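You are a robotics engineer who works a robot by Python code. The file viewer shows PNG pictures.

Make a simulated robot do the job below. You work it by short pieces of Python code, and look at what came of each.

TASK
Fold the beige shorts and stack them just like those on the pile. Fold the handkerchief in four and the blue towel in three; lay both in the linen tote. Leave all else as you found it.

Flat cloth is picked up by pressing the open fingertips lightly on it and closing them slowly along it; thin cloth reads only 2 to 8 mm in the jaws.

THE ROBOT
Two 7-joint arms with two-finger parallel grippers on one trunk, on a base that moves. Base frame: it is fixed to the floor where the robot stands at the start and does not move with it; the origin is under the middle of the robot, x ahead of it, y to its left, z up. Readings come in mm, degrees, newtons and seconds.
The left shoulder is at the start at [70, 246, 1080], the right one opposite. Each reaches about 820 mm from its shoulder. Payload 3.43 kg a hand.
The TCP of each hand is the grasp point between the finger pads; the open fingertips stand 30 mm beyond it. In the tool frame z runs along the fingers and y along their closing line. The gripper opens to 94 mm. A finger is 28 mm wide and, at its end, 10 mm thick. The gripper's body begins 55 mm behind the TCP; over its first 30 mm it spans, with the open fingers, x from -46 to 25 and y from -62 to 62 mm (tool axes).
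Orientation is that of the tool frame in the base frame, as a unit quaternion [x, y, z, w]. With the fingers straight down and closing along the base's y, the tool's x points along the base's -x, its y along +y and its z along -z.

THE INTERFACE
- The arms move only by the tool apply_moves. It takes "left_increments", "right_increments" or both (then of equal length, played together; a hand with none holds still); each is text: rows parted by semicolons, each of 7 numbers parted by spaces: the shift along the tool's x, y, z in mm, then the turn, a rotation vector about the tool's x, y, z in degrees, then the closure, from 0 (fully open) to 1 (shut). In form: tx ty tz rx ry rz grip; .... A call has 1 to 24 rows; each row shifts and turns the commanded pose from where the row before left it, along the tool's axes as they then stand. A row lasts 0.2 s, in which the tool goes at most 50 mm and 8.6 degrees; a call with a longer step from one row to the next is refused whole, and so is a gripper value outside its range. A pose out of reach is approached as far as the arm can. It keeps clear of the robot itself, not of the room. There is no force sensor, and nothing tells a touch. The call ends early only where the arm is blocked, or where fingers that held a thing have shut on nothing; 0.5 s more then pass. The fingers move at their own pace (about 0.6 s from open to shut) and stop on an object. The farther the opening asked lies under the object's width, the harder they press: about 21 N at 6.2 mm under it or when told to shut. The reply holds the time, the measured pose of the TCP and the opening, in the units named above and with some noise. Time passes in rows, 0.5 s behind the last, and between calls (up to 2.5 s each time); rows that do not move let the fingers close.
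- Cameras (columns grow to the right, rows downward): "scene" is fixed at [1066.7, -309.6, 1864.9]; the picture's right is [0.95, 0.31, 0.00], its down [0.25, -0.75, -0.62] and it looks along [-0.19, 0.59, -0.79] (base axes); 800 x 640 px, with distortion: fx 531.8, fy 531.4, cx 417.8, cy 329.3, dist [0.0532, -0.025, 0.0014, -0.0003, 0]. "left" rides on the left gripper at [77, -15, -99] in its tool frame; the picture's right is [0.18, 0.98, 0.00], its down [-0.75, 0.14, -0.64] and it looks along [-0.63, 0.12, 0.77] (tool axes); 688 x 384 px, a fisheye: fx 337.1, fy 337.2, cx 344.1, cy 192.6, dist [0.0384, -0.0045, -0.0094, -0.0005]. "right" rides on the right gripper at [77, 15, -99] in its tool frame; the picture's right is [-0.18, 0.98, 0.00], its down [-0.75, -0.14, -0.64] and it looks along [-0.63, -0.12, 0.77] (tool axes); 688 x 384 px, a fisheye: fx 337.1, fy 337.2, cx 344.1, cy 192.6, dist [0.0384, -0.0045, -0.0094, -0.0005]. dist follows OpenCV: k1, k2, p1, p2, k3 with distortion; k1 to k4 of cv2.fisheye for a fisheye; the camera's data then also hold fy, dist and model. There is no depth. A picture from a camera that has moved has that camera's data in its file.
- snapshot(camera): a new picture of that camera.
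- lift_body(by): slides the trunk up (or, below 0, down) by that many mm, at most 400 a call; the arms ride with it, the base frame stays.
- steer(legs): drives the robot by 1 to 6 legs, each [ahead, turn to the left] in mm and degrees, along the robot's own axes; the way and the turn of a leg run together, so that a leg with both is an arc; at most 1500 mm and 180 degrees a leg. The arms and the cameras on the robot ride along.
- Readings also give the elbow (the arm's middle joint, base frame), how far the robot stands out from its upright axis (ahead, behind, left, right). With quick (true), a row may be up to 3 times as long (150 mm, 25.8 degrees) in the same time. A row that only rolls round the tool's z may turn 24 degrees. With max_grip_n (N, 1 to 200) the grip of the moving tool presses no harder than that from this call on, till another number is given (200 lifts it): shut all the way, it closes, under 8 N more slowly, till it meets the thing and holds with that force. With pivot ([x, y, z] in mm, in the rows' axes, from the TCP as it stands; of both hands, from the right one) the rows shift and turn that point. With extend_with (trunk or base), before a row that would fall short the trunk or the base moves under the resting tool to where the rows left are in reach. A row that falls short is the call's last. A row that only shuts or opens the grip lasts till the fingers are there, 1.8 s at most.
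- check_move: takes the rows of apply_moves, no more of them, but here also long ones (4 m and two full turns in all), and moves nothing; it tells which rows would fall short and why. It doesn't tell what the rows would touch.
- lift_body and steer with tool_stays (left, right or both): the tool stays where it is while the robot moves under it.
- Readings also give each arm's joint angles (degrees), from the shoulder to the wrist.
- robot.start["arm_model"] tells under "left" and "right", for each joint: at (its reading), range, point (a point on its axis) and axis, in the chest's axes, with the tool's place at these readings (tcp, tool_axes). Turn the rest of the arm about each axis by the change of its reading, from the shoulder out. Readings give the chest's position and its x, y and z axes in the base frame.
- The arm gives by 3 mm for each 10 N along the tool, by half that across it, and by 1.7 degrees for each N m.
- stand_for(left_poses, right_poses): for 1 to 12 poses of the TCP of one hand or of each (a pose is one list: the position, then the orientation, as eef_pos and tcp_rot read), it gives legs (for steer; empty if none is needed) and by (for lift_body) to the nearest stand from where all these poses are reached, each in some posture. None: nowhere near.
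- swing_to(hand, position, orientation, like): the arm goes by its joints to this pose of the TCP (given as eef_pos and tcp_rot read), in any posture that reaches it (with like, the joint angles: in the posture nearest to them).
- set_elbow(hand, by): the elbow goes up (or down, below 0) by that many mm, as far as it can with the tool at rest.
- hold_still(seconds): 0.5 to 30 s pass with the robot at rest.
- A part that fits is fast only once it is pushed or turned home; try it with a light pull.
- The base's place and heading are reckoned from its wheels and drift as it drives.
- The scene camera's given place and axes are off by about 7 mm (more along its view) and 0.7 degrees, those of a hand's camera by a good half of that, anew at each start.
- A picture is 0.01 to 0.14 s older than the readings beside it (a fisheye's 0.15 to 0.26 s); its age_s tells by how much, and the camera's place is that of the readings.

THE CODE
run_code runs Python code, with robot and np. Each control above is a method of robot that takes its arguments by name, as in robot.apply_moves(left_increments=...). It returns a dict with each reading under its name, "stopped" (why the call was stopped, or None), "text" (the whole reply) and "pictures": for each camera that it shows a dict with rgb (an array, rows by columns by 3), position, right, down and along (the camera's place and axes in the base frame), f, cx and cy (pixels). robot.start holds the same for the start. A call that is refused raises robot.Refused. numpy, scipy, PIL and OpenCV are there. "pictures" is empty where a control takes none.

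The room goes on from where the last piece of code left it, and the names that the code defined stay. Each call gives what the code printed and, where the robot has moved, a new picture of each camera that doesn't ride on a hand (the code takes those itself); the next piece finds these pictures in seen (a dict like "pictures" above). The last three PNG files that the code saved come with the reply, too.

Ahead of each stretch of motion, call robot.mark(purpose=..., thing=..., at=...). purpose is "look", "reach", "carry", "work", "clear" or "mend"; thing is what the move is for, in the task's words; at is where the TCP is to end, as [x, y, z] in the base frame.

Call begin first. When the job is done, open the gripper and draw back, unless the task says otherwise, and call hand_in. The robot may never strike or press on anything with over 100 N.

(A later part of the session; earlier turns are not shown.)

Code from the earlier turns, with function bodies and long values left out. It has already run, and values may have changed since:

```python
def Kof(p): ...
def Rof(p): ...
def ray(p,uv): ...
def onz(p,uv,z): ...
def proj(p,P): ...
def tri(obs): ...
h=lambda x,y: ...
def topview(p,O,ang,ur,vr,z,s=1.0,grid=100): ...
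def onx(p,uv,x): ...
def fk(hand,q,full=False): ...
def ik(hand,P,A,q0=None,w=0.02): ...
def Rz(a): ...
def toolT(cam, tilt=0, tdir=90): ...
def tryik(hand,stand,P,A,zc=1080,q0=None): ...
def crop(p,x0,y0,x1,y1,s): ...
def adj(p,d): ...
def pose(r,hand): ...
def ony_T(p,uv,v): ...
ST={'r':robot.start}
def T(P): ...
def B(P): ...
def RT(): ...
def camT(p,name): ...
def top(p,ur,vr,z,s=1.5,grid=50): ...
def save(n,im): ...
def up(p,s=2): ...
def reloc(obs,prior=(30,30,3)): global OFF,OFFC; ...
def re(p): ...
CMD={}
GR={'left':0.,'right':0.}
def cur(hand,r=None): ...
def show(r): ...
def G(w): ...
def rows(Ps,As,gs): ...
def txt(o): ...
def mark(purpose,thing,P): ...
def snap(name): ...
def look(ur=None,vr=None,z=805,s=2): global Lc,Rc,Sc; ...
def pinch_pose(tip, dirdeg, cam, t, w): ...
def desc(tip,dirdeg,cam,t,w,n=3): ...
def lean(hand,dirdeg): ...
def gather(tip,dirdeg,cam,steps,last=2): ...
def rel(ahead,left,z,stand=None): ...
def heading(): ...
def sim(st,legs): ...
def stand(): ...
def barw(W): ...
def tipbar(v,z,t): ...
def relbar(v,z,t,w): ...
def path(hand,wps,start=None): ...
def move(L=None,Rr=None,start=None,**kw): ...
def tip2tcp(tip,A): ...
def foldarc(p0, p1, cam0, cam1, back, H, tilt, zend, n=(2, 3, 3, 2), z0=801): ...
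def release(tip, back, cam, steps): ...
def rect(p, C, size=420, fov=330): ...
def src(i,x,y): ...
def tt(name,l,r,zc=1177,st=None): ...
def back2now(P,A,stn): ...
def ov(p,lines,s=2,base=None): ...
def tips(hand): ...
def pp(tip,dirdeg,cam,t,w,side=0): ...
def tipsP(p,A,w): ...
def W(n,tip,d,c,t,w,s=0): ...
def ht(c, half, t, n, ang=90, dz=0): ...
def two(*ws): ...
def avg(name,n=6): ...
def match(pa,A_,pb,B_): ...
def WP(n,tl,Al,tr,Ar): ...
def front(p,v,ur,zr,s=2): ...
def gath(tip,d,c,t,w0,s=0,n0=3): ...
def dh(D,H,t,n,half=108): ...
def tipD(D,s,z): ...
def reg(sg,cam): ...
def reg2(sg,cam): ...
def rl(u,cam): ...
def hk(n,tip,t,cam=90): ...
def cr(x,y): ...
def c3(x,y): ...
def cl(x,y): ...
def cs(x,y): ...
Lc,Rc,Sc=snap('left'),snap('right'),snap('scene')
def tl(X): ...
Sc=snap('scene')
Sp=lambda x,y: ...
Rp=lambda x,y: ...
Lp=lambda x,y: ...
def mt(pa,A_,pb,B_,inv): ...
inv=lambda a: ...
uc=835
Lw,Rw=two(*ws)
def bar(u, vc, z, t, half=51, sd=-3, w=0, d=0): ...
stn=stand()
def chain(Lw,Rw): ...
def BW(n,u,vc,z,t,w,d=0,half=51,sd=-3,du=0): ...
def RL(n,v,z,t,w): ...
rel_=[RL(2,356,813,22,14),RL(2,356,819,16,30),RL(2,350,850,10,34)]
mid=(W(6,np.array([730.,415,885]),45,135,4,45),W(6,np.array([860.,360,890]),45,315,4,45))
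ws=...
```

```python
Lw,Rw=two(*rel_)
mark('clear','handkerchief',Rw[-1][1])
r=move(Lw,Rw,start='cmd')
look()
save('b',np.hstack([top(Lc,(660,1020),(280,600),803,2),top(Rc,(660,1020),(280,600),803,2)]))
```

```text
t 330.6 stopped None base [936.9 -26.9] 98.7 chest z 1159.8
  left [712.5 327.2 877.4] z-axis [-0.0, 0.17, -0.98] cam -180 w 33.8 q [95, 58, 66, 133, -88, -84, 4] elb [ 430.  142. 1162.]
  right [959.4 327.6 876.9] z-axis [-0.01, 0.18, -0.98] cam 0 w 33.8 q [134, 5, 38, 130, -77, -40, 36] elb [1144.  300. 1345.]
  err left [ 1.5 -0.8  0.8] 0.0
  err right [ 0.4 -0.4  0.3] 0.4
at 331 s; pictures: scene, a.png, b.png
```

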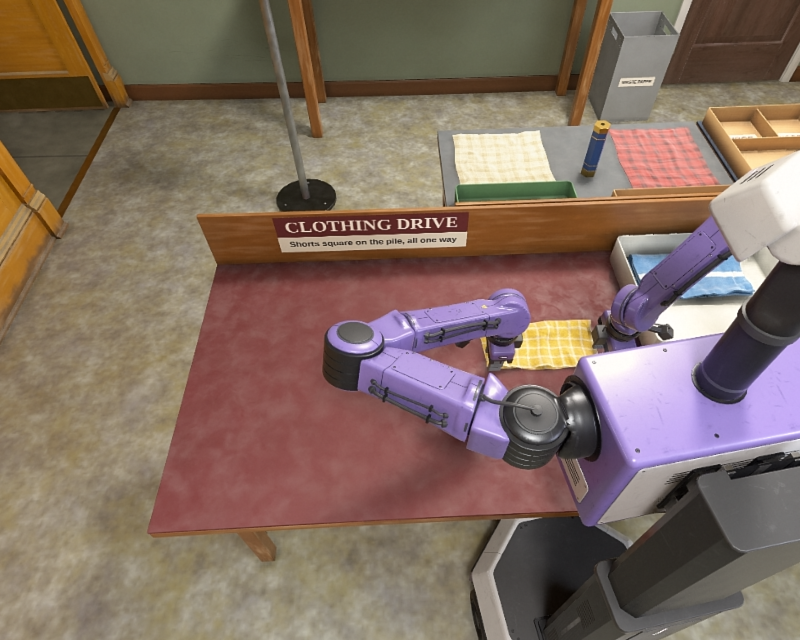

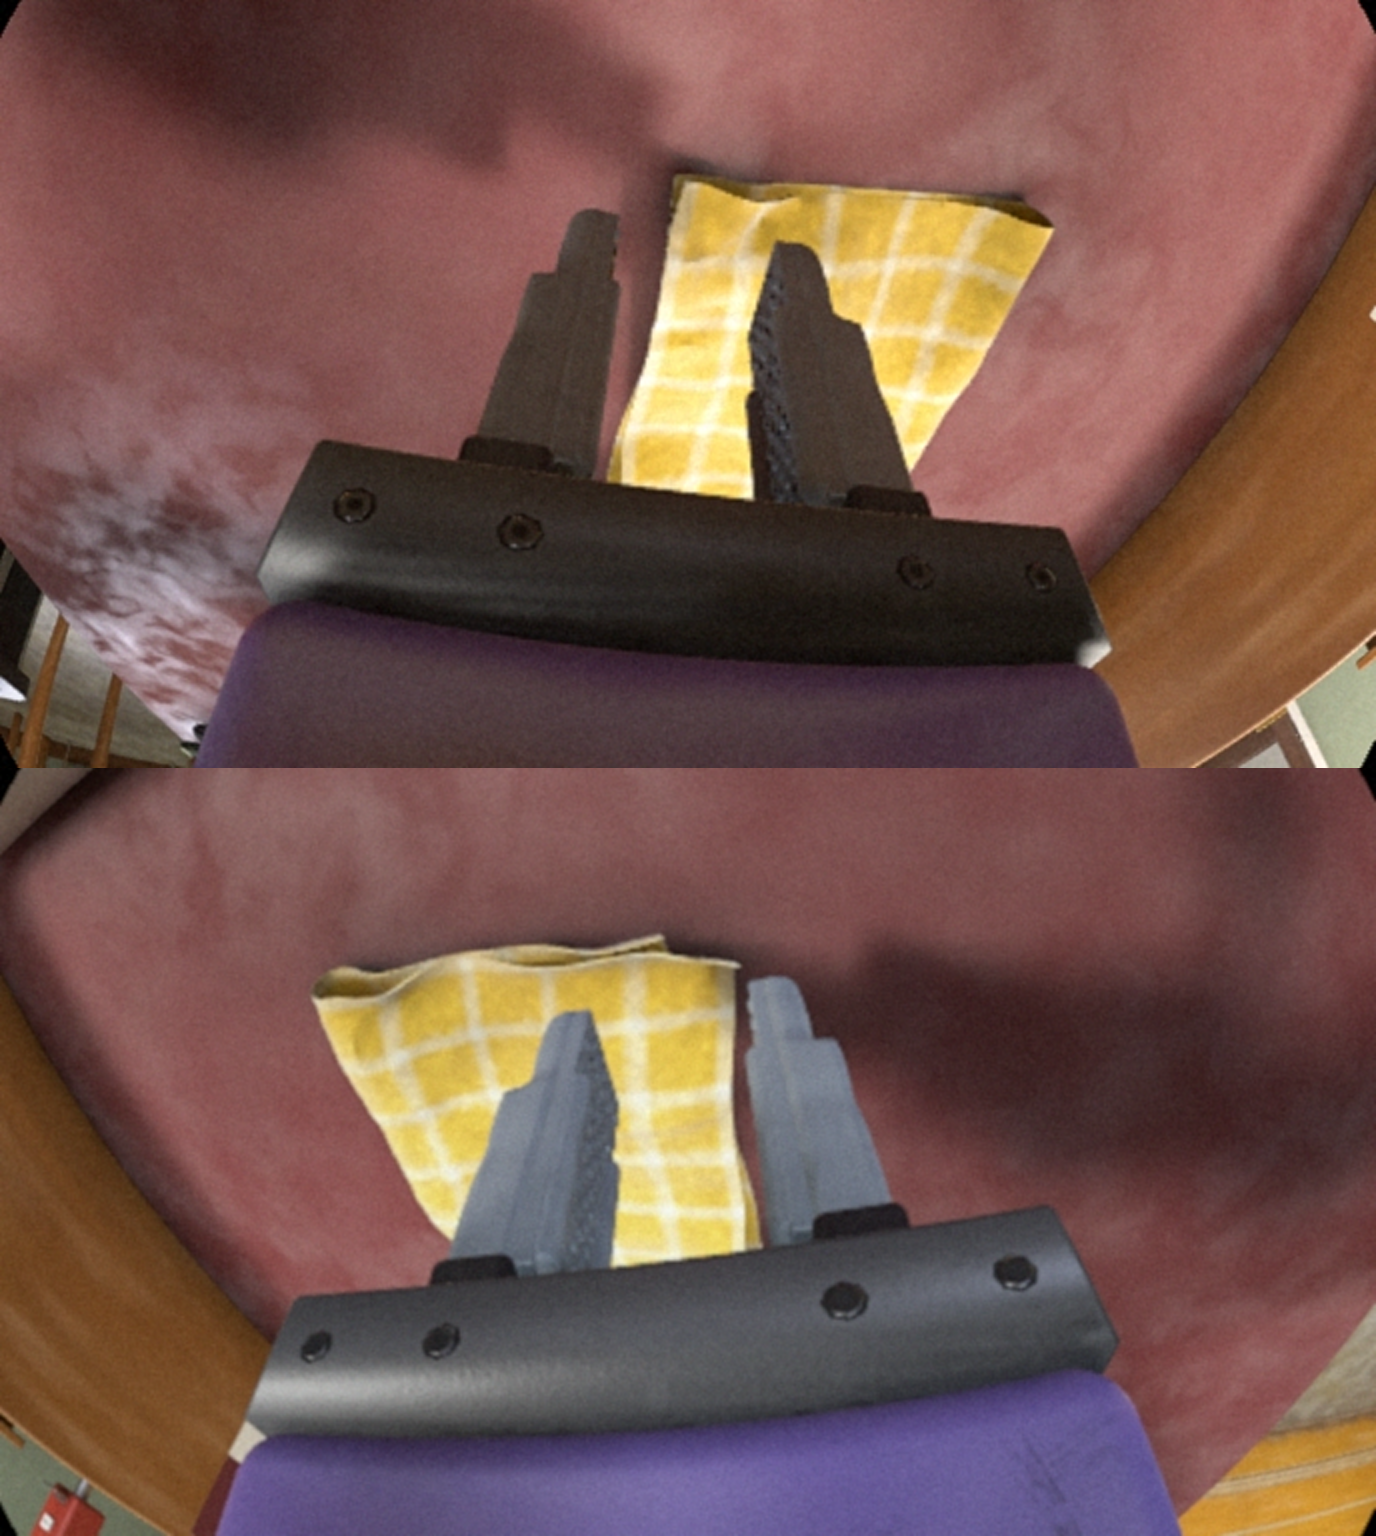

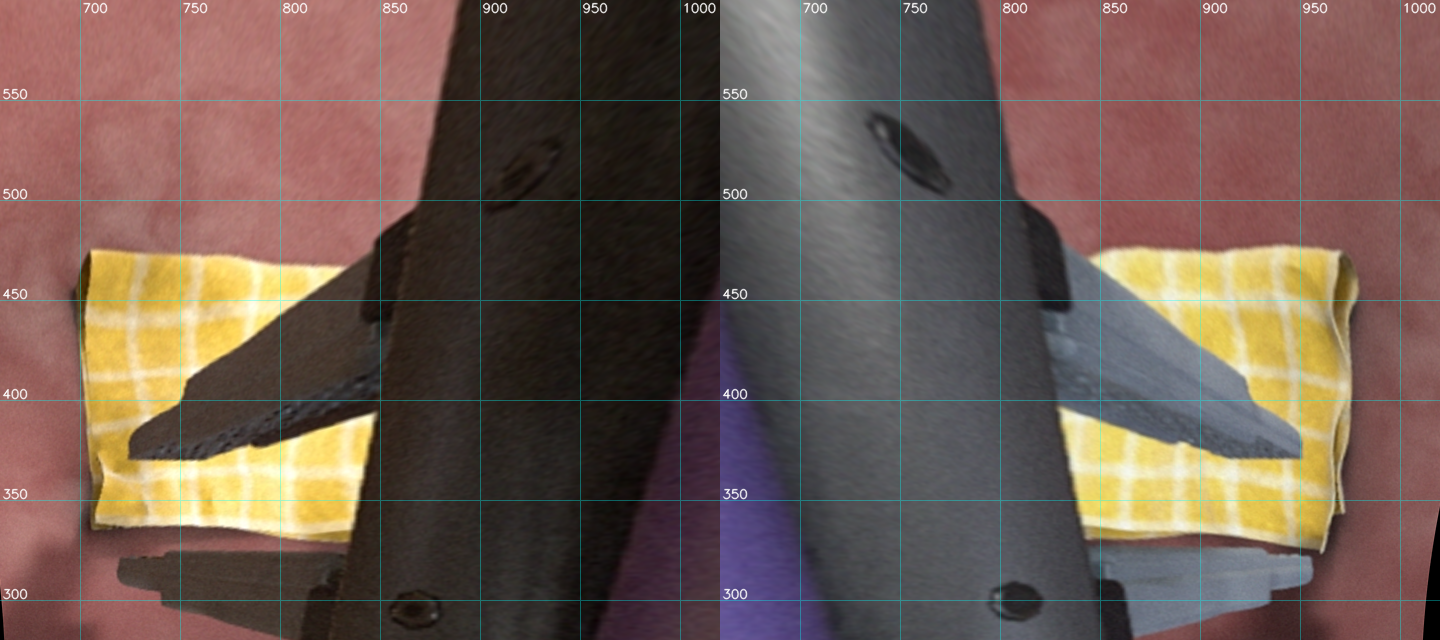

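```python
mid=(W(6,np.array([728.,412,872]),45,135,6,42),W(6,np.array([855.,350,878]),45,315,6,42))
# lean directions go over from 90 to 0 on the way
Lw,Rw=two(mid,BW(7,733,402,835,4,45,du=-2))
mark('reach','handkerchief',Rw[-1][1])
r=move(Lw,Rw,start='cmd')
look()
save('b',np.hstack([top(Lc,(660,1020),(280,600),803,2),top(Rc,(660,1020),(280,600),803,2)]))
```

```text
t 334.6 stopped None base [936.9 -26.9] 98.7 chest z 1160.7
  left [708.1 453.8 864.1] z-axis [0.07, -0.05, -1.0] cam 90 w 43.7 q [85, 41, 80, 94, -63, -90, -110] elb [ 486.  212. 1134.]
  right [711.4 349.7 864.5] z-axis [0.07, 0.06, -1.0] cam -90 w 45.4 q [89, -17, 72, 68, -60, -92, 121] elb [1021.  325. 1147.]
  err left [ 1.6 -0.7  0.8] 0.3
  err right [1.  0.2 1.2] 0.3
at 335 s; pictures: scene, a.png, b.png
```

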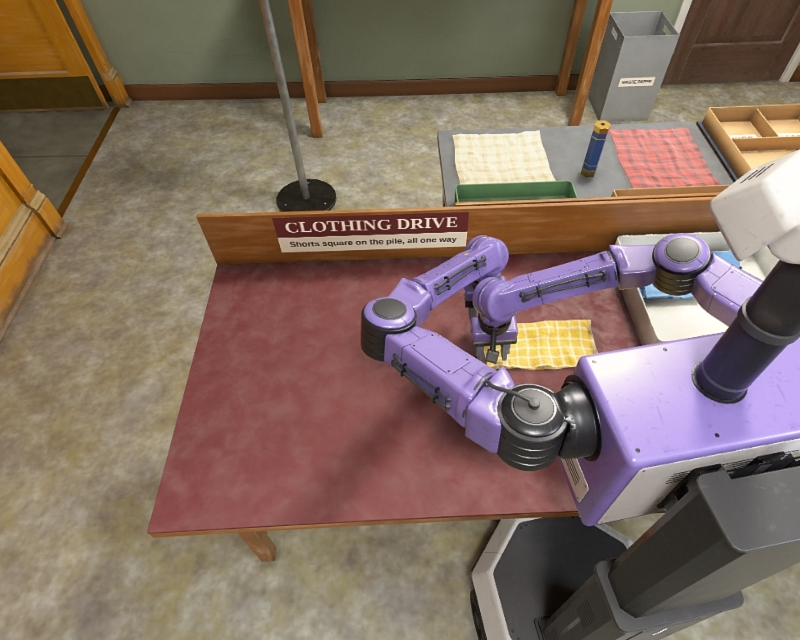

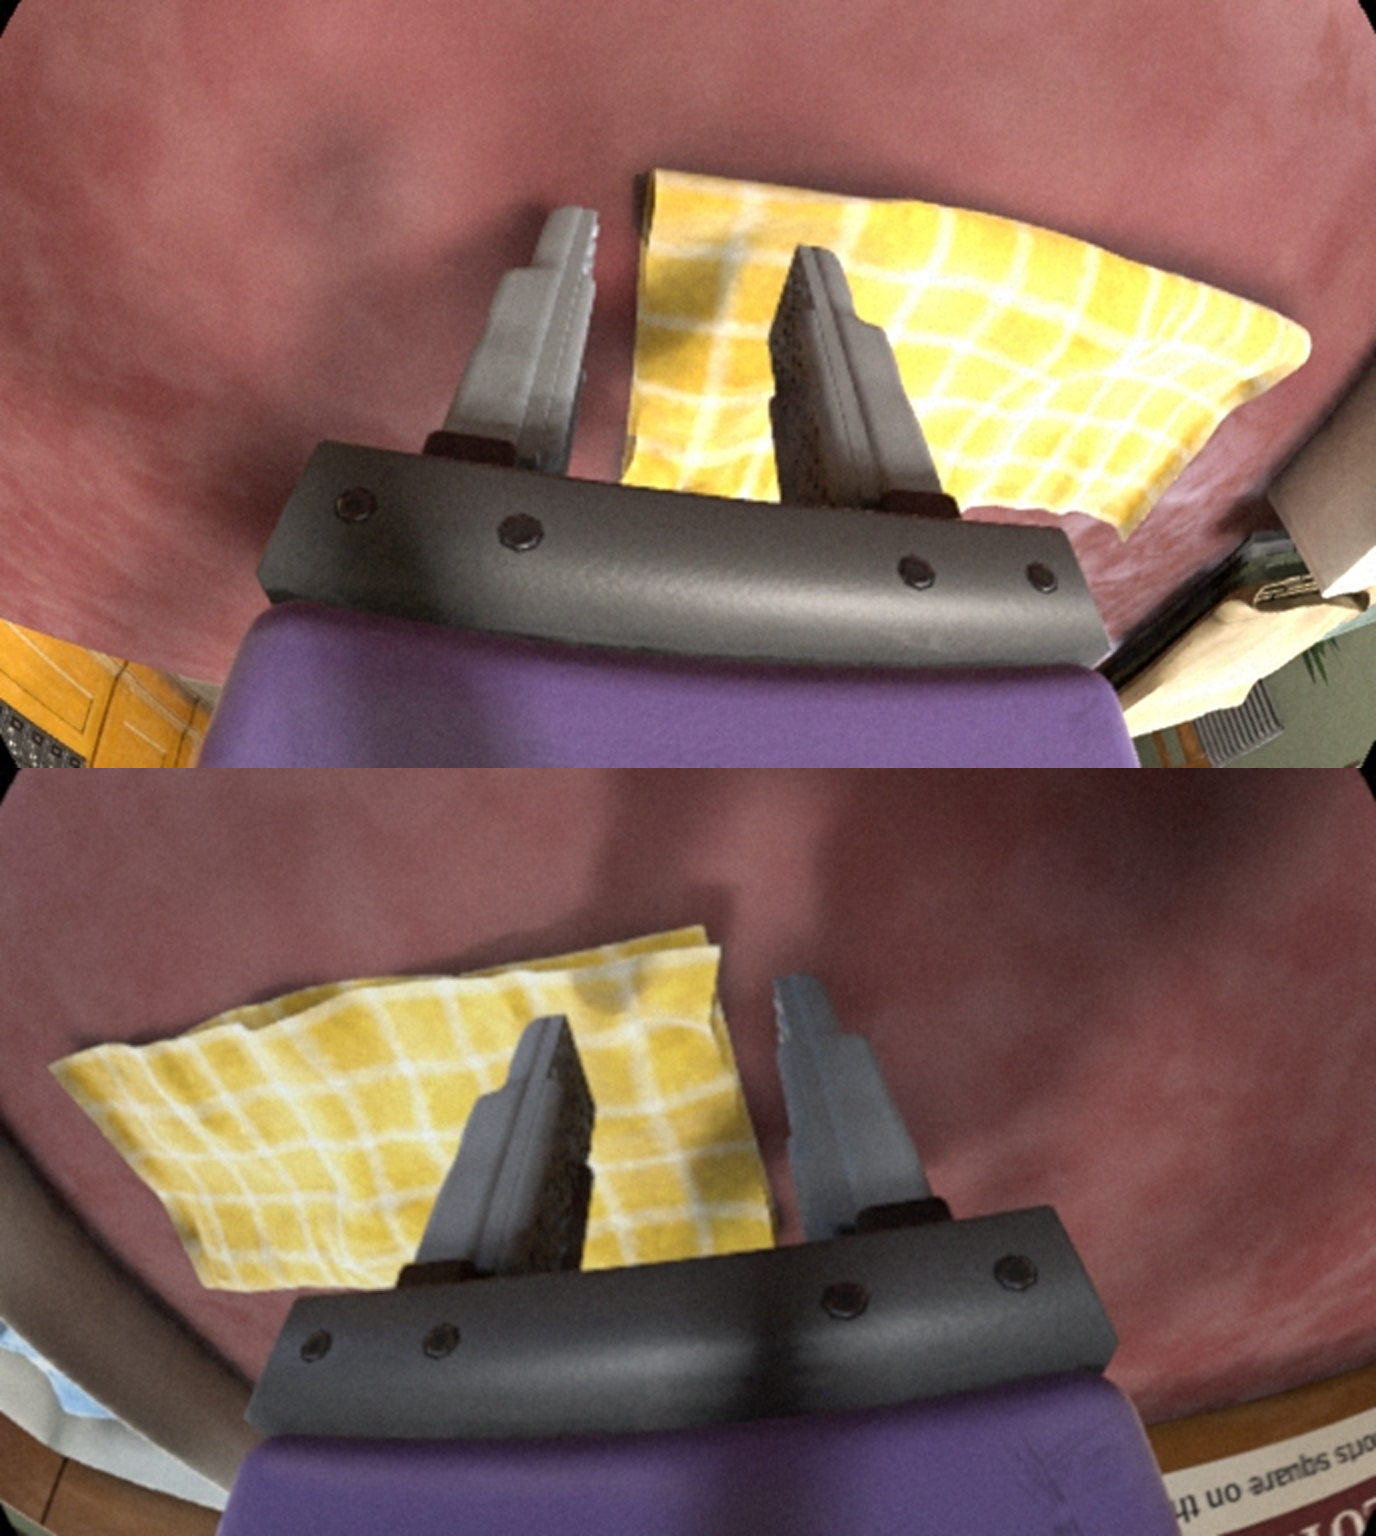

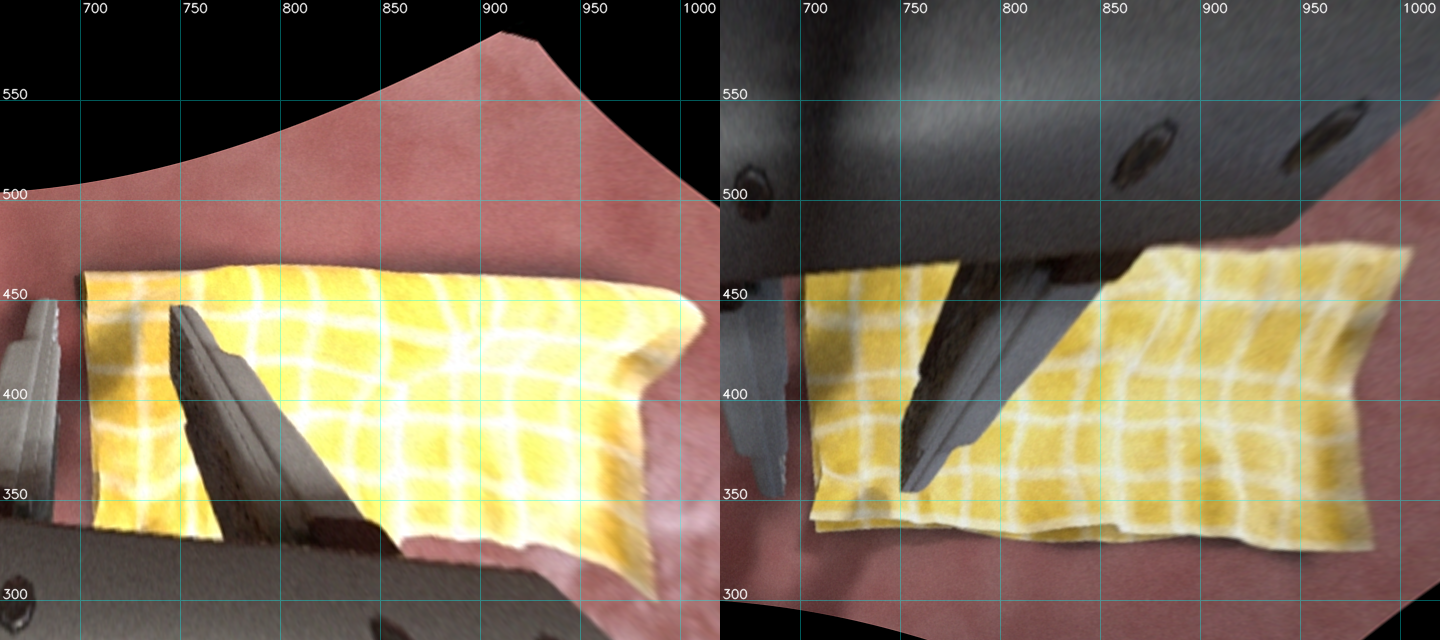

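```python
Lw=gath(np.array([730.,451,799.8]),0,90,4,45,-3,n0=2); Rw=gath(np.array([734.,353,799.6]),0,270,4,45,-3,n0=2)
mark('reach','handkerchief',Rw[4][1])
r=move(Lw,Rw,start='cmd')
look()
save('b',np.hstack([crop(Lc,270,50,430,200,5),crop(Rc,260,50,420,200,5)]))
```

```text
t 337.6 stopped stopped in row 10 (right hand): the held thing left the tool; the commanded pose is now the measured one base [936.9 -26.9] 98.7 chest z 1160.1
  left [725.8 452.2 831.8] z-axis [0.1, -0.05, -0.99] cam 89 w 5.0 q [81, 38, 79, 92, -67, -85, -111] elb [ 495.  218. 1116.]
  right [728.1 351.6 832.1] z-axis [0.1, 0.06, -0.99] cam -89 w 5.5 q [87, -17, 69, 68, -61, -91, 120] elb [1025.  326. 1134.]
  err left [ 1.9 -0.4  2.5] 0.5
  err right [0.2 0.2 3. ] 0.3
at 338 s; pictures: scene, a.png, b.png
```

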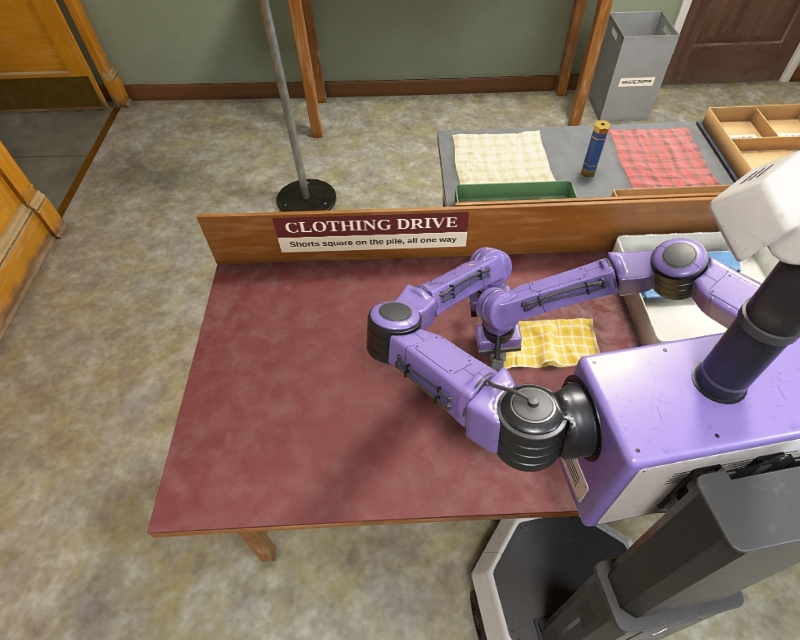

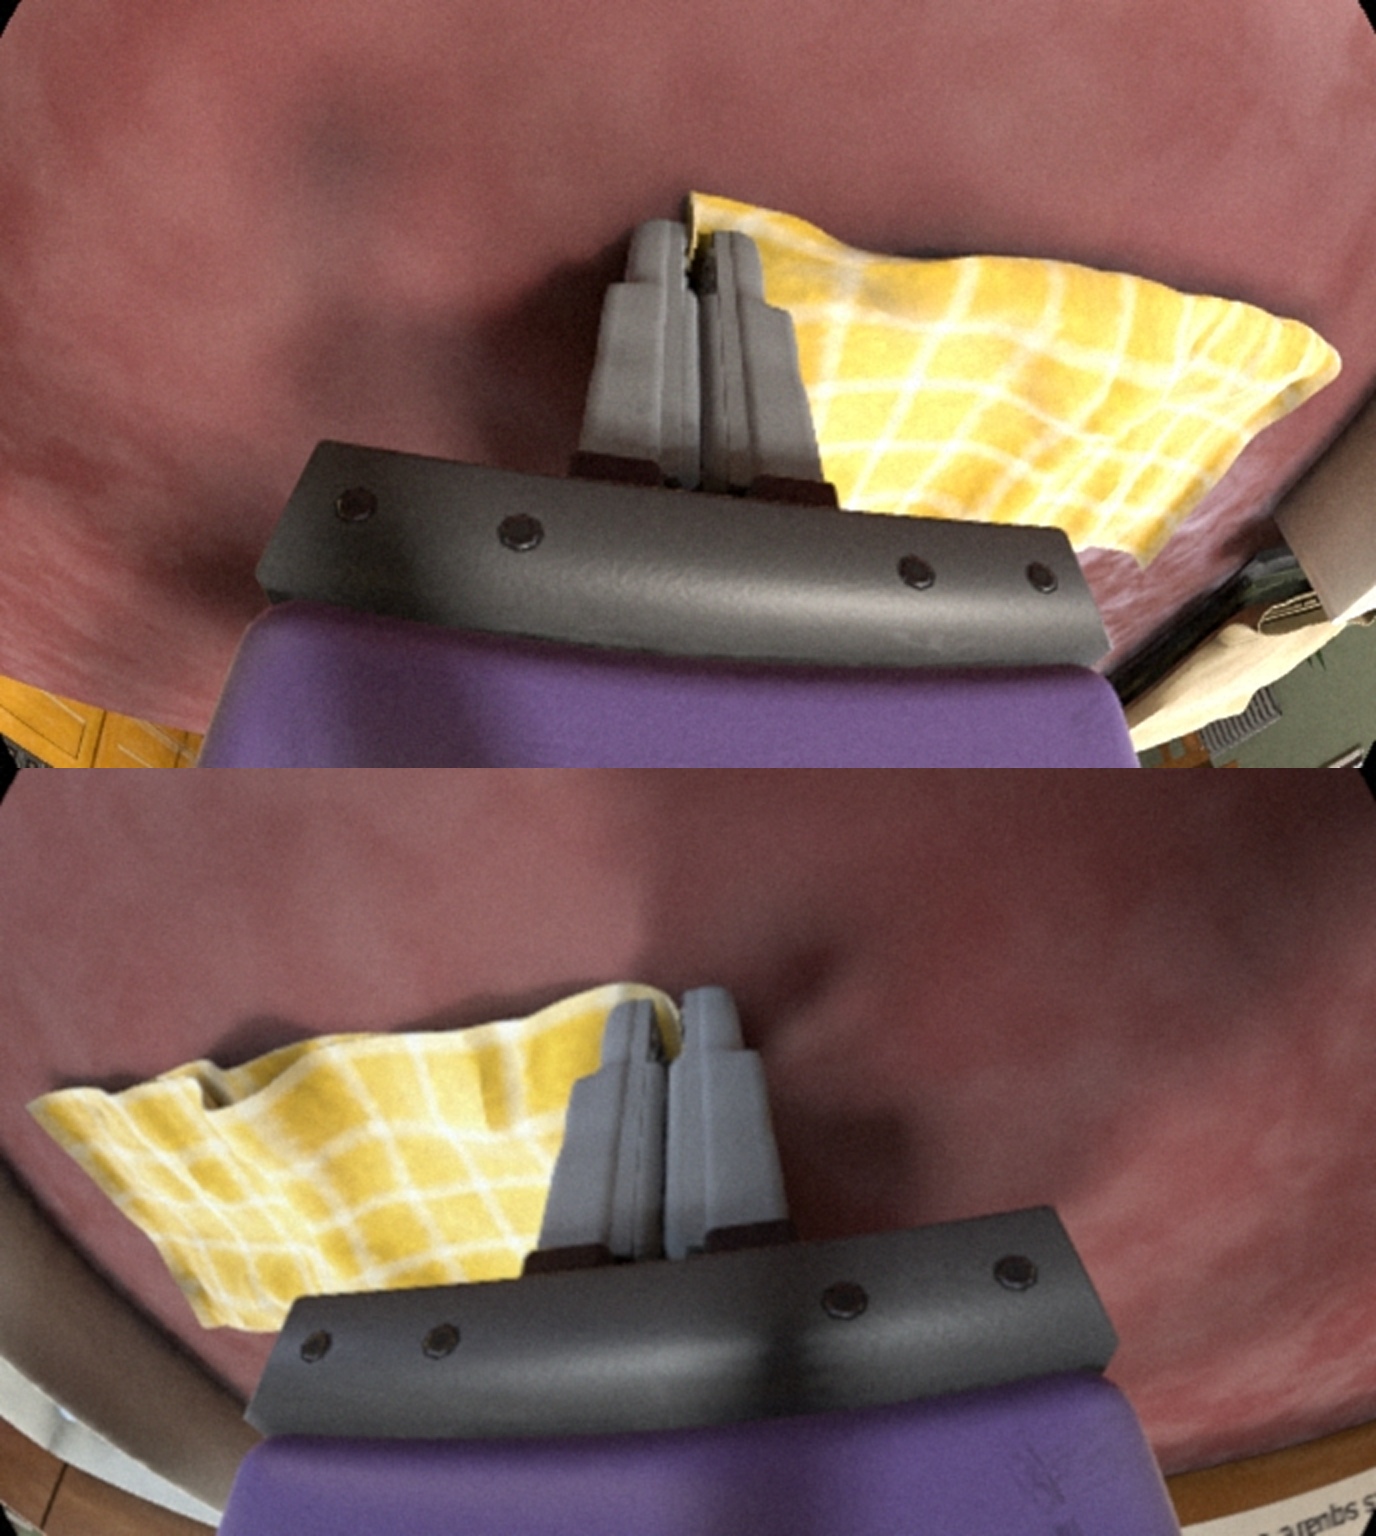

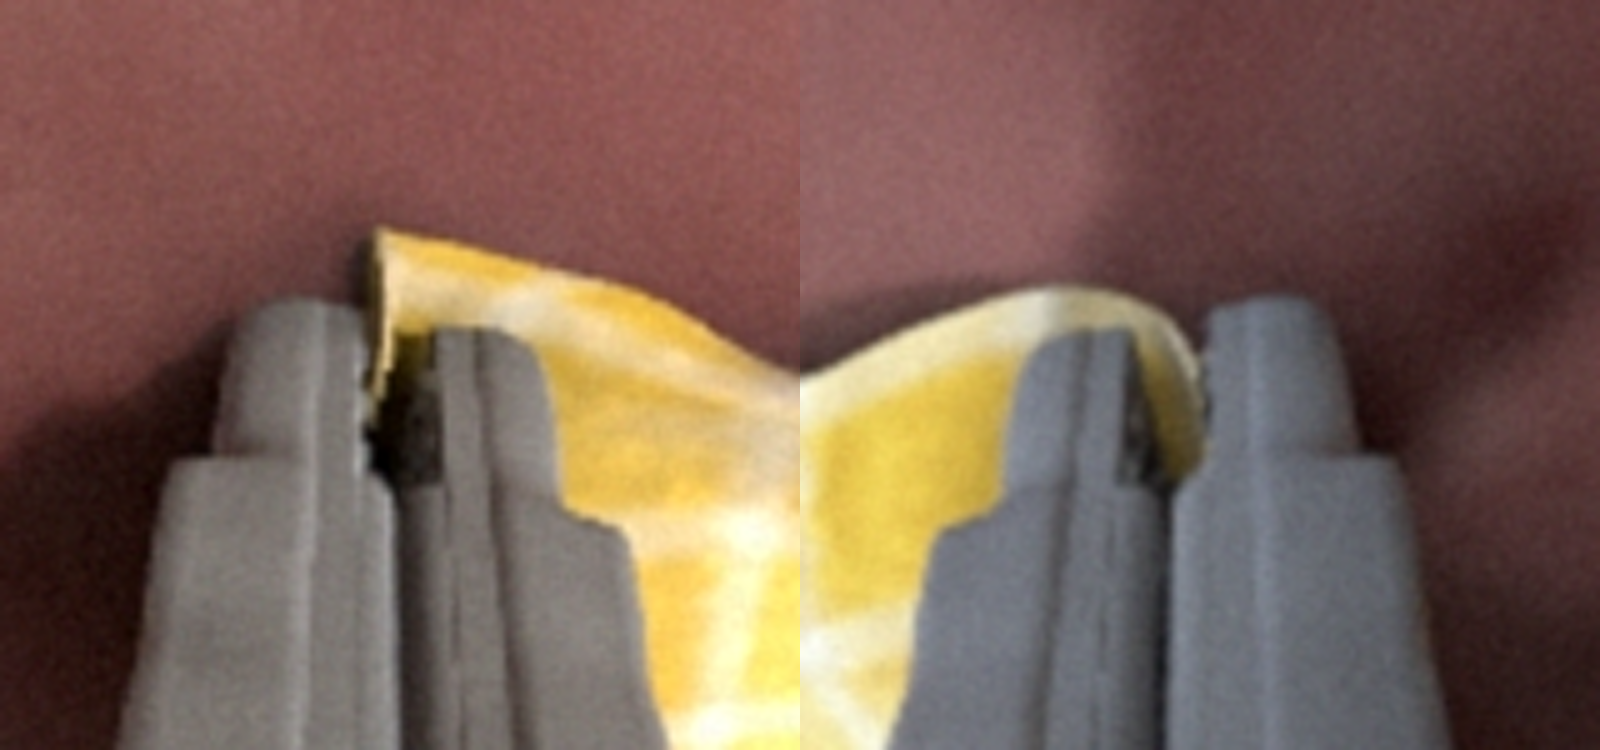

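```python
look()
save('a',np.vstack([crop(Rc,0,70,400,300,4),crop(Lc,288,70,688,300,4)]))
save('b',np.hstack([top(Lc,(680,1040),(280,520),803,2),top(Rc,(680,1040),(280,520),803,2)]))
save('c',crop(Sc,480,305,620,385,8))
print(ST['r']['text'])
```

```text
time_s: 337.6
left_eef_pos: [926.4, 548.1, 831.8]
left_tcp_rot: [0.549, 0.834, 0.03, 0.047]
left_gripper_width: 5.0
left_joint angles: [81.0, 38.4, 79.3, 91.6, -66.8, -85.2, -111.2]
left_elbow: [809.0, 241.0, 1116.0]
right_eef_pos: [969.0, 457.0, 832.1]
right_tcp_rot: [0.838, -0.543, 0.005, -0.058]
right_gripper_width: 5.5
right_joint angles: [86.6, -16.7, 68.6, 67.7, -61.3, -90.6, 120.0]
right_elbow: [1251.0, 553.0, 1134.0]
left joints allow a turn about the tool's z of: [60.0, -360.0]
right joints allow a turn about the tool's z of: [60.0, -300.0]
trunk travel left (down, up): [-740.0, 100.0]
robot x, y, heading: [1312.4, 194.5, 122.4]
stands out: [620.0, 270.0, 480.0, 310.0]
chest position: [1315.8, 194.0, 1160.1]
chest axes: [[-0.5345, 0.8452, 0.0], [-0.8452, -0.5345, 0.0], [0.0, 0.0, 1.0]]
stopped in row 10 (right hand): the held thing left the tool; the commanded pose is now the measured one
at 338 s; pictures: a.png, b.png, c.png
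```

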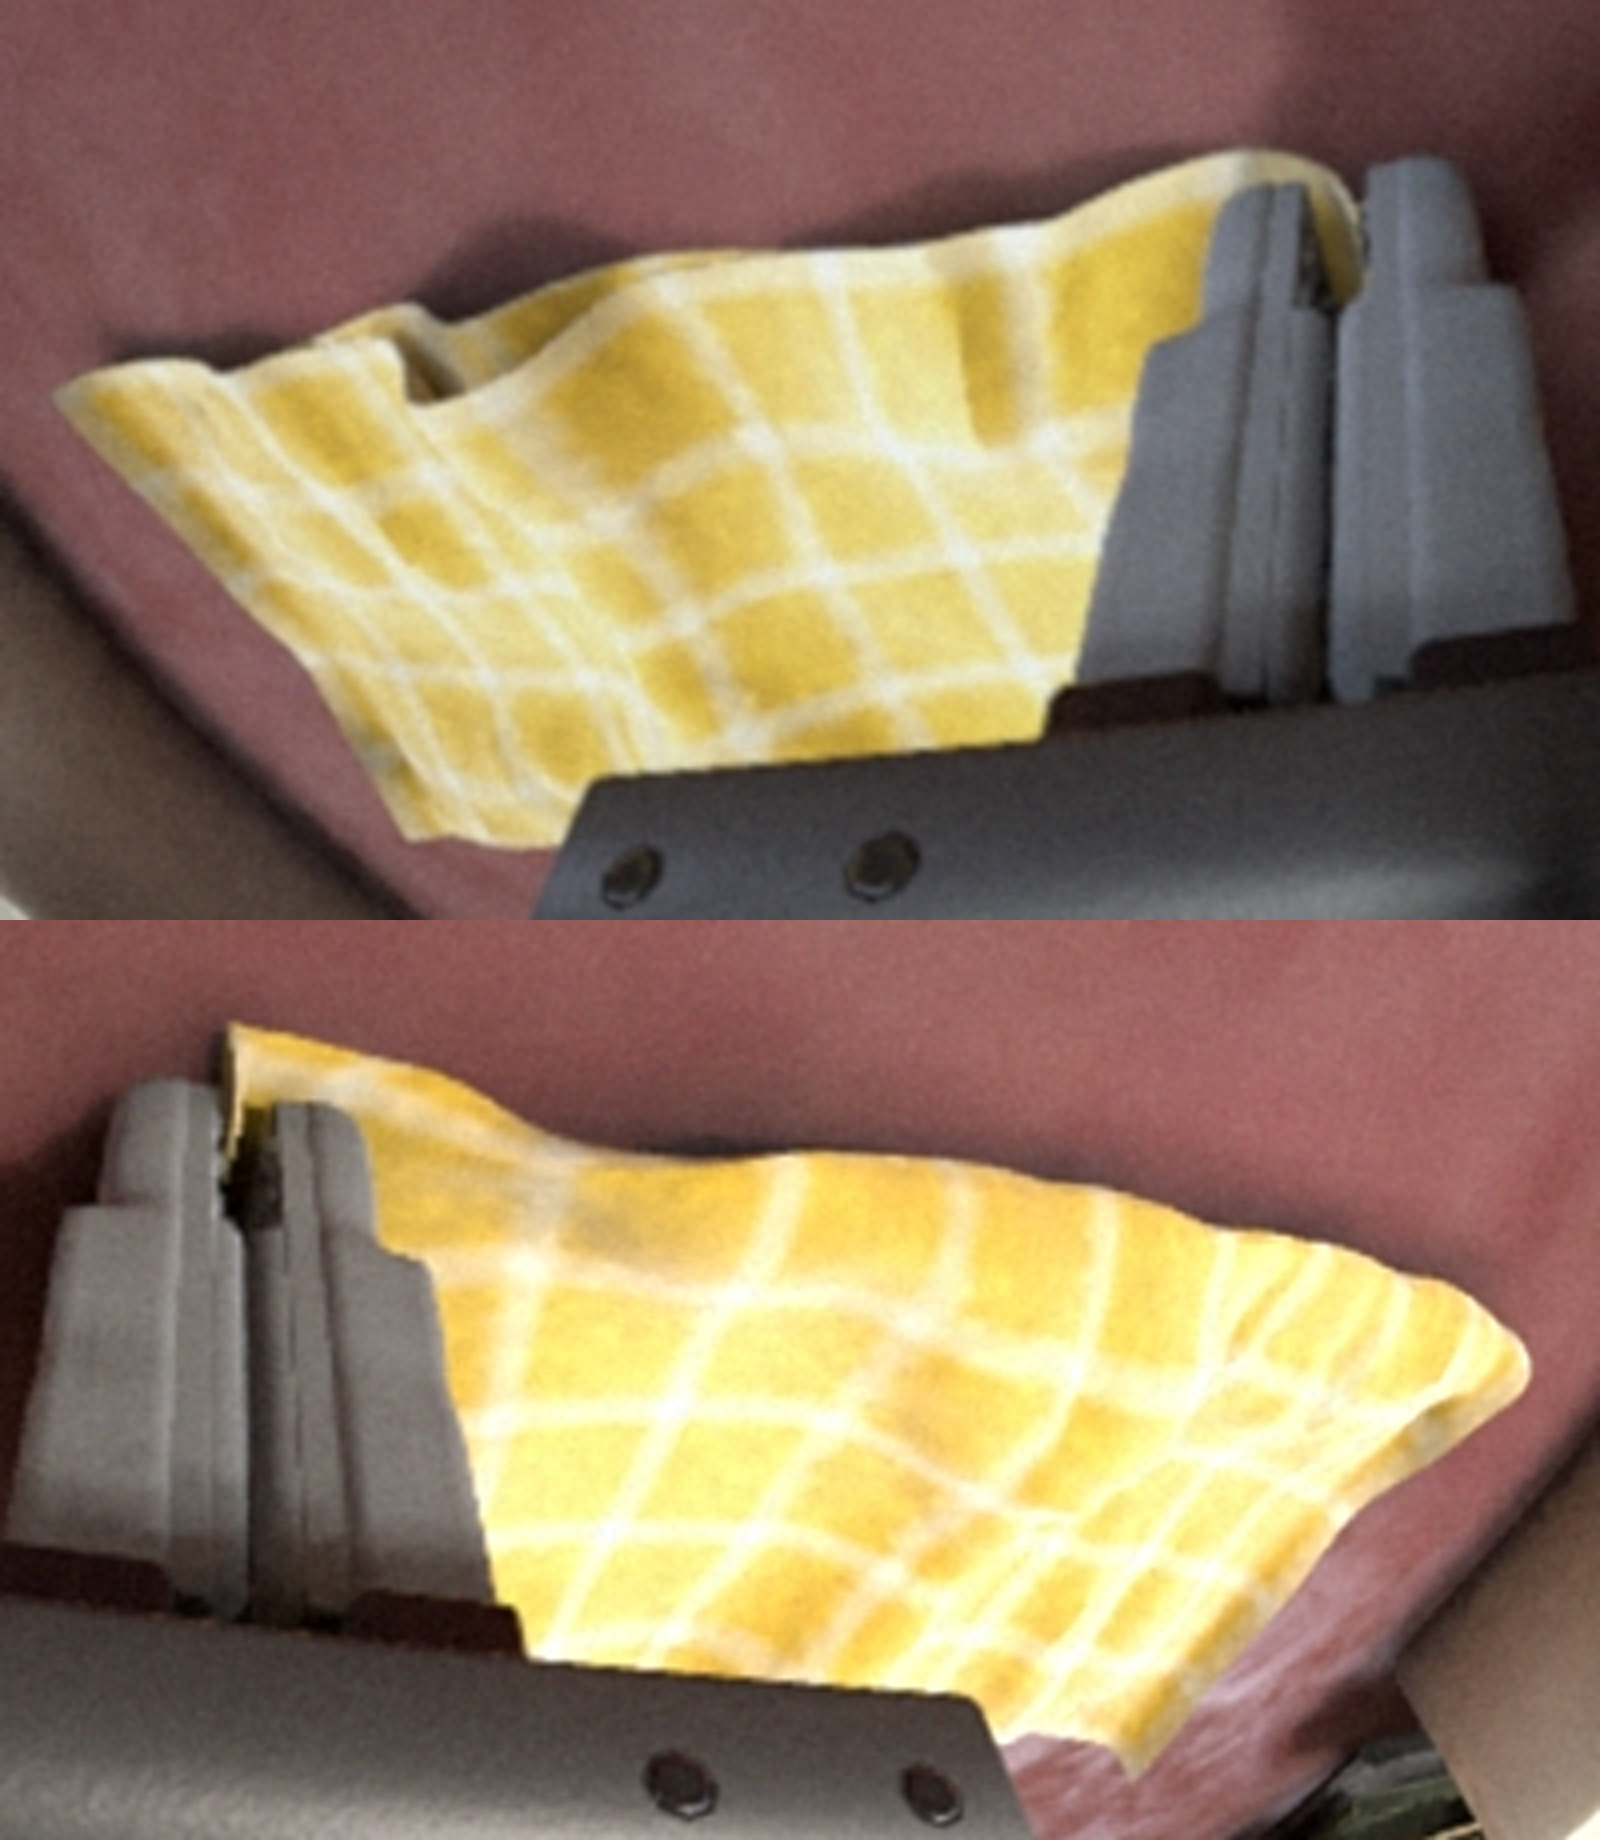

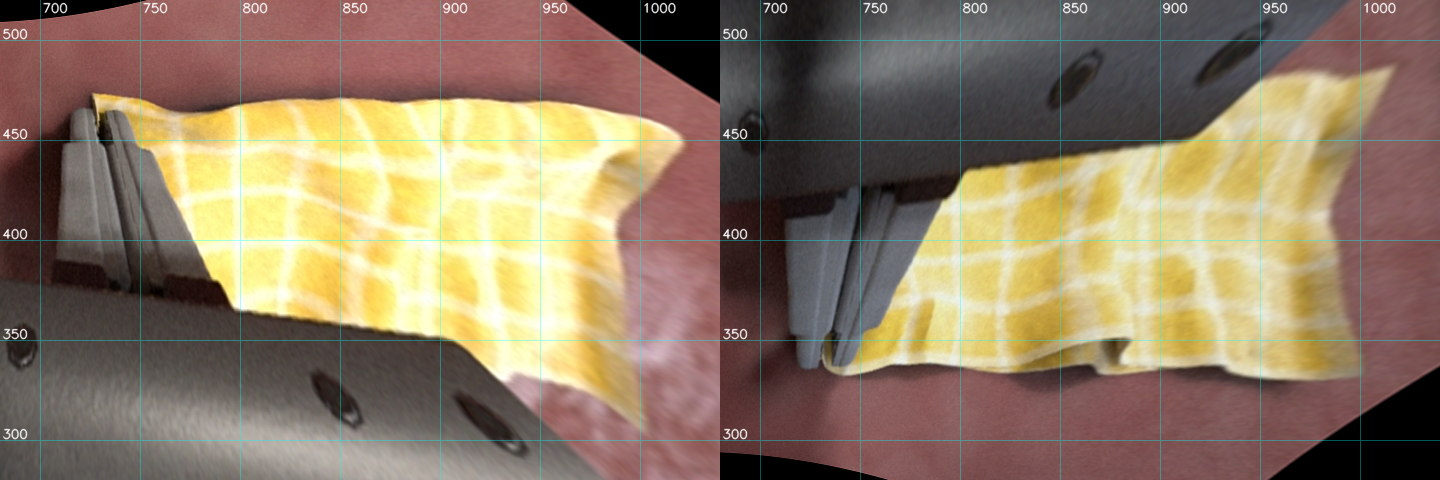

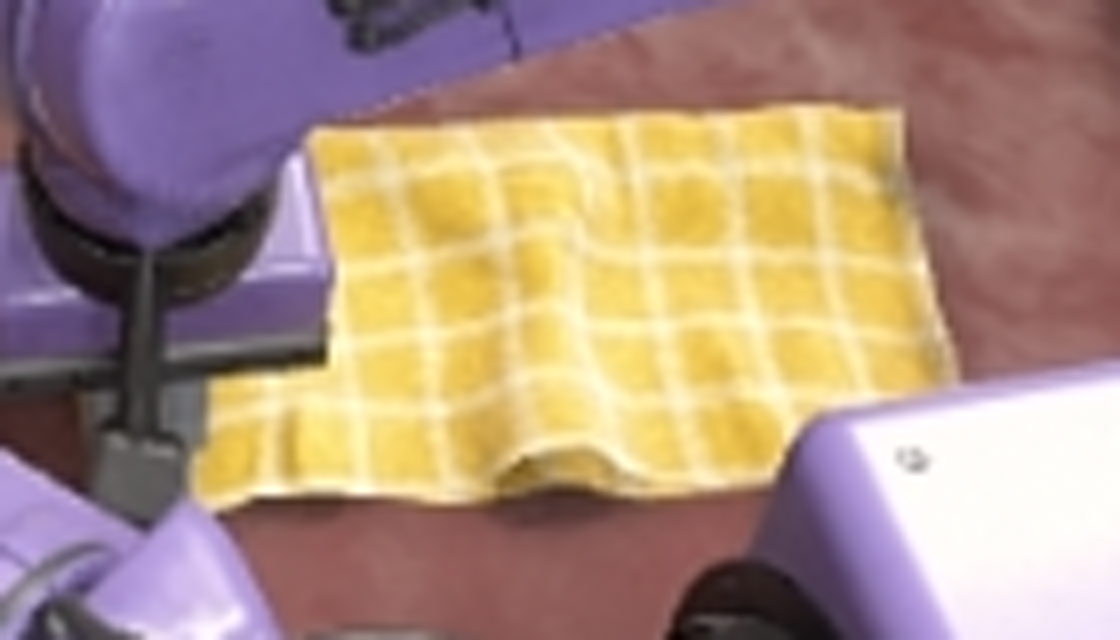

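```python
for hd in('left','right'): CMD[hd]=cur(hd); GR[hd]=G(5.)
def gath2(tip,d,c,w0,s,th,n0=2,dz=12):
    # lean chosen so that the outer finger meets the table as the inner one pins th mm of cloth
    ln=lambda w: min(np.degrees(np.arcsin(th/(w+10))),6)
    return [W(n0,tip+[0,0,dz],d,c,ln(w0),w0,s),W(3,tip,d,c,ln(w0),w0,s),W(3,tip,d,c,ln(30),30,s),W(2,tip,d,c,ln(18),18,s),W(2,tip,d,c,ln(10),6,s),(2,None,None,0),(2,None,None,0)]
tl_=np.array([757.,452,799.3]); tr_=np.array([758.,353,799.0])
Lw=[W(2,np.array([733.,452,815]),0,90,4,18,-2.5)]+gath2(tl_,0,90,46,-1.5,1.6,3,17)
Rw=[W(2,np.array([736.,352,815]),0,270,4,22,-2.5)]+gath2(tr_,0,270,48,-1.5,1.6,3,17)
move(Lw,Rw,start='cmd',check=True)
mark('mend','handkerchief',Rw[5][1])
r=move(Lw[:2],Rw[:2],start='cmd')
look()
save('b',np.hstack([top(Lc,(680,1040),(280,520),803,2),top(Rc,(680,1040),(280,520),803,2)]))
save('a',np.hstack([crop(Lc,250,50,450,220,4),crop(Rc,240,50,440,220,4)]))
```

```text
left 19 rows max 8.2 0.9
right 19 rows max 8.2 1.0
every row is in reach
t 339.6 stopped None base [936.9 -26.9] 98.7 chest z 1157.2
  left [732.4 453.2 845. ] z-axis [0.03, -0.02, -1.0] cam 90 w 45.8 q [91, 35, 69, 94, -65, -82, -107] elb [ 507.  233. 1151.]
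  right [732.8 352.6 844.8] z-axis [0.03, 0.03, -1.0] cam -90 w 48.5 q [89, -12, 70, 74, -62, -86, 119] elb [1047.  338. 1141.]
  err left [-0.8  0.4 -0.6] 0.2
  err right [-0.4  0.4 -0.5] 0.1
at 340 s; pictures: scene, b.png, a.png
```

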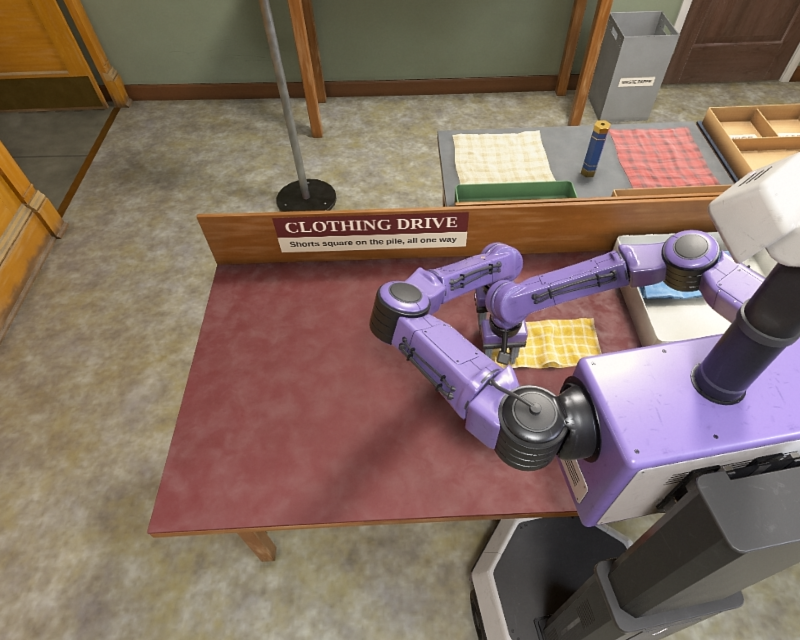

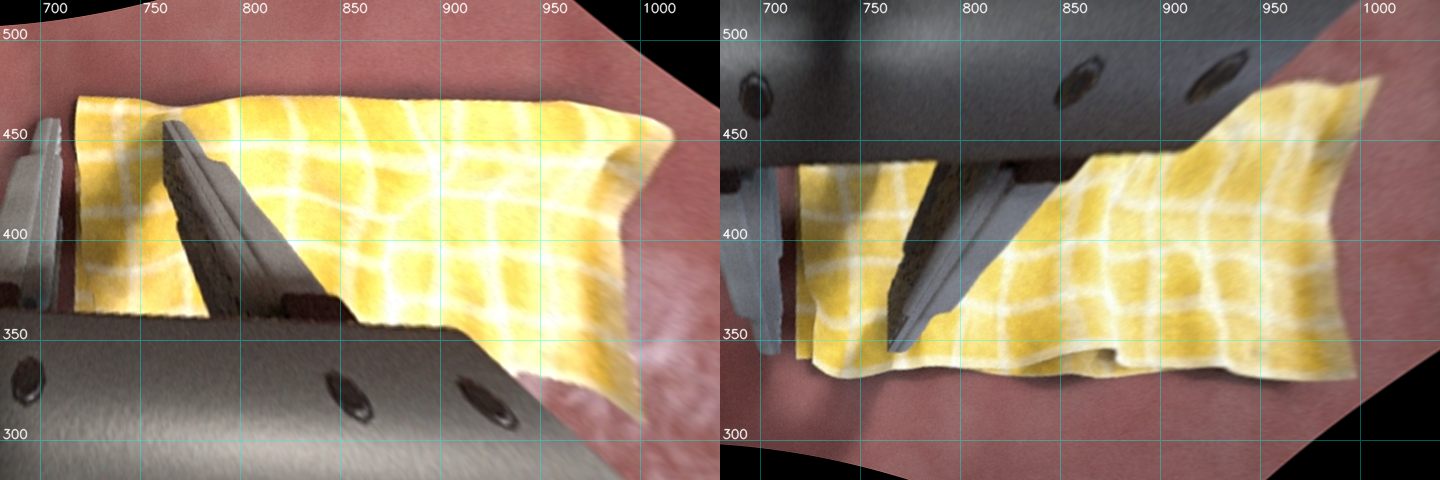

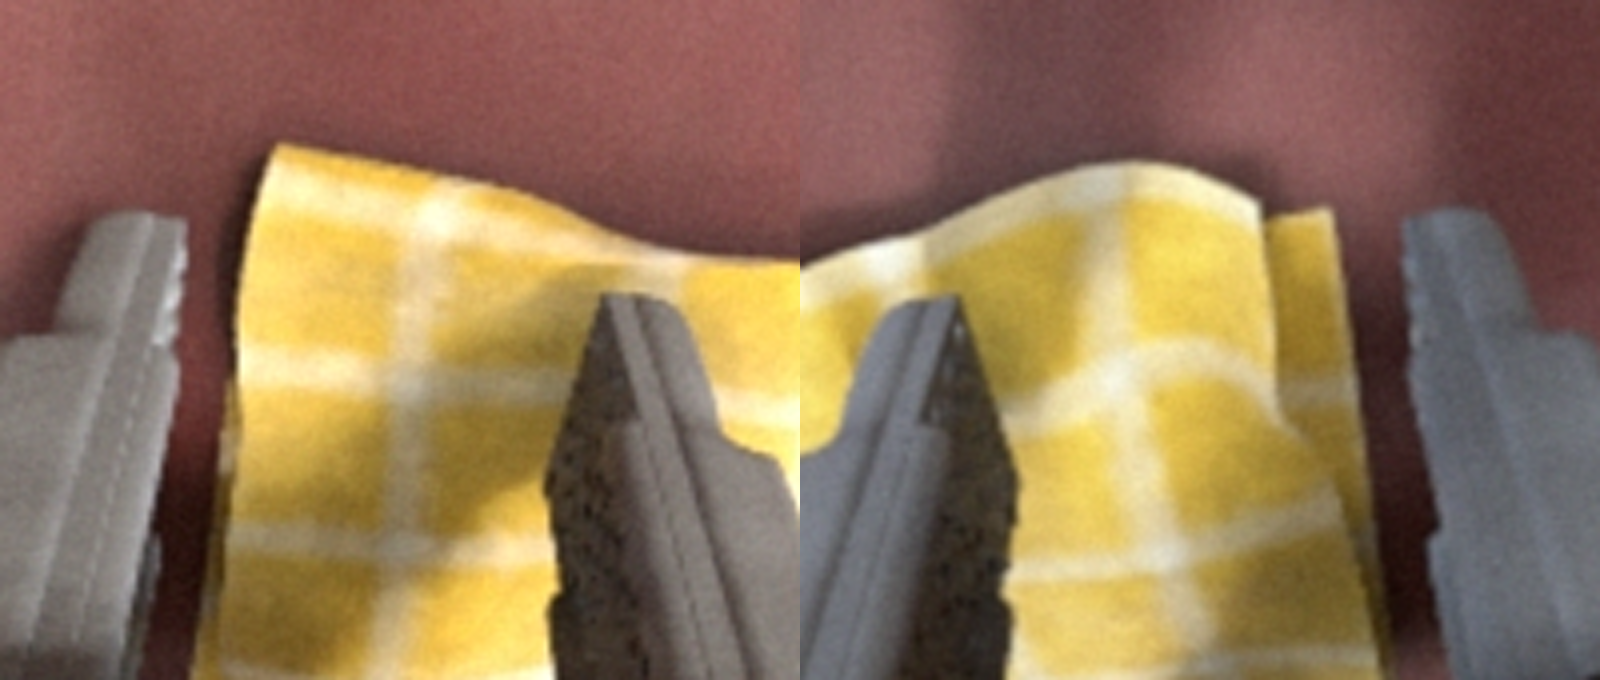

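```python
tl_=np.array([753.,453,799.5]); tr_=np.array([753.,354,799.3])
Lw=gath2(tl_,0,90,42,-1.5,1.6)[1:]; Rw=gath2(tr_,0,270,43,-1.5,1.6)[1:]
mark('reach','handkerchief',Rw[3][1])
r=move(Lw[:3],Rw[:3],start='cmd')
look()
save('b',np.hstack([top(Lc,(680,1040),(280,520),803,2),top(Rc,(680,1040),(280,520),803,2)]))
save('a',np.hstack([crop(Lc,270,50,430,200,5),crop(Rc,260,50,420,200,5)]))
```

```text
t 341.8 stopped None base [936.9 -26.9] 98.7 chest z 1161.0
  left [739.8 453.7 831. ] z-axis [0.05, -0.02, -1.0] cam 90 w 17.0 q [89, 34, 69, 92, -66, -79, -109] elb [ 511.  236. 1146.]
  right [739.9 352.8 831.3] z-axis [0.05, 0.03, -1.0] cam -90 w 17.3 q [86, -12, 70, 73, -63, -87, 119] elb [1047.  338. 1133.]
  err left [-2.5 -0.1  2.1] 0.5
  err right [-2.4 -0.4  2.6] 0.2
at 342 s; pictures: scene, b.png, a.png
```

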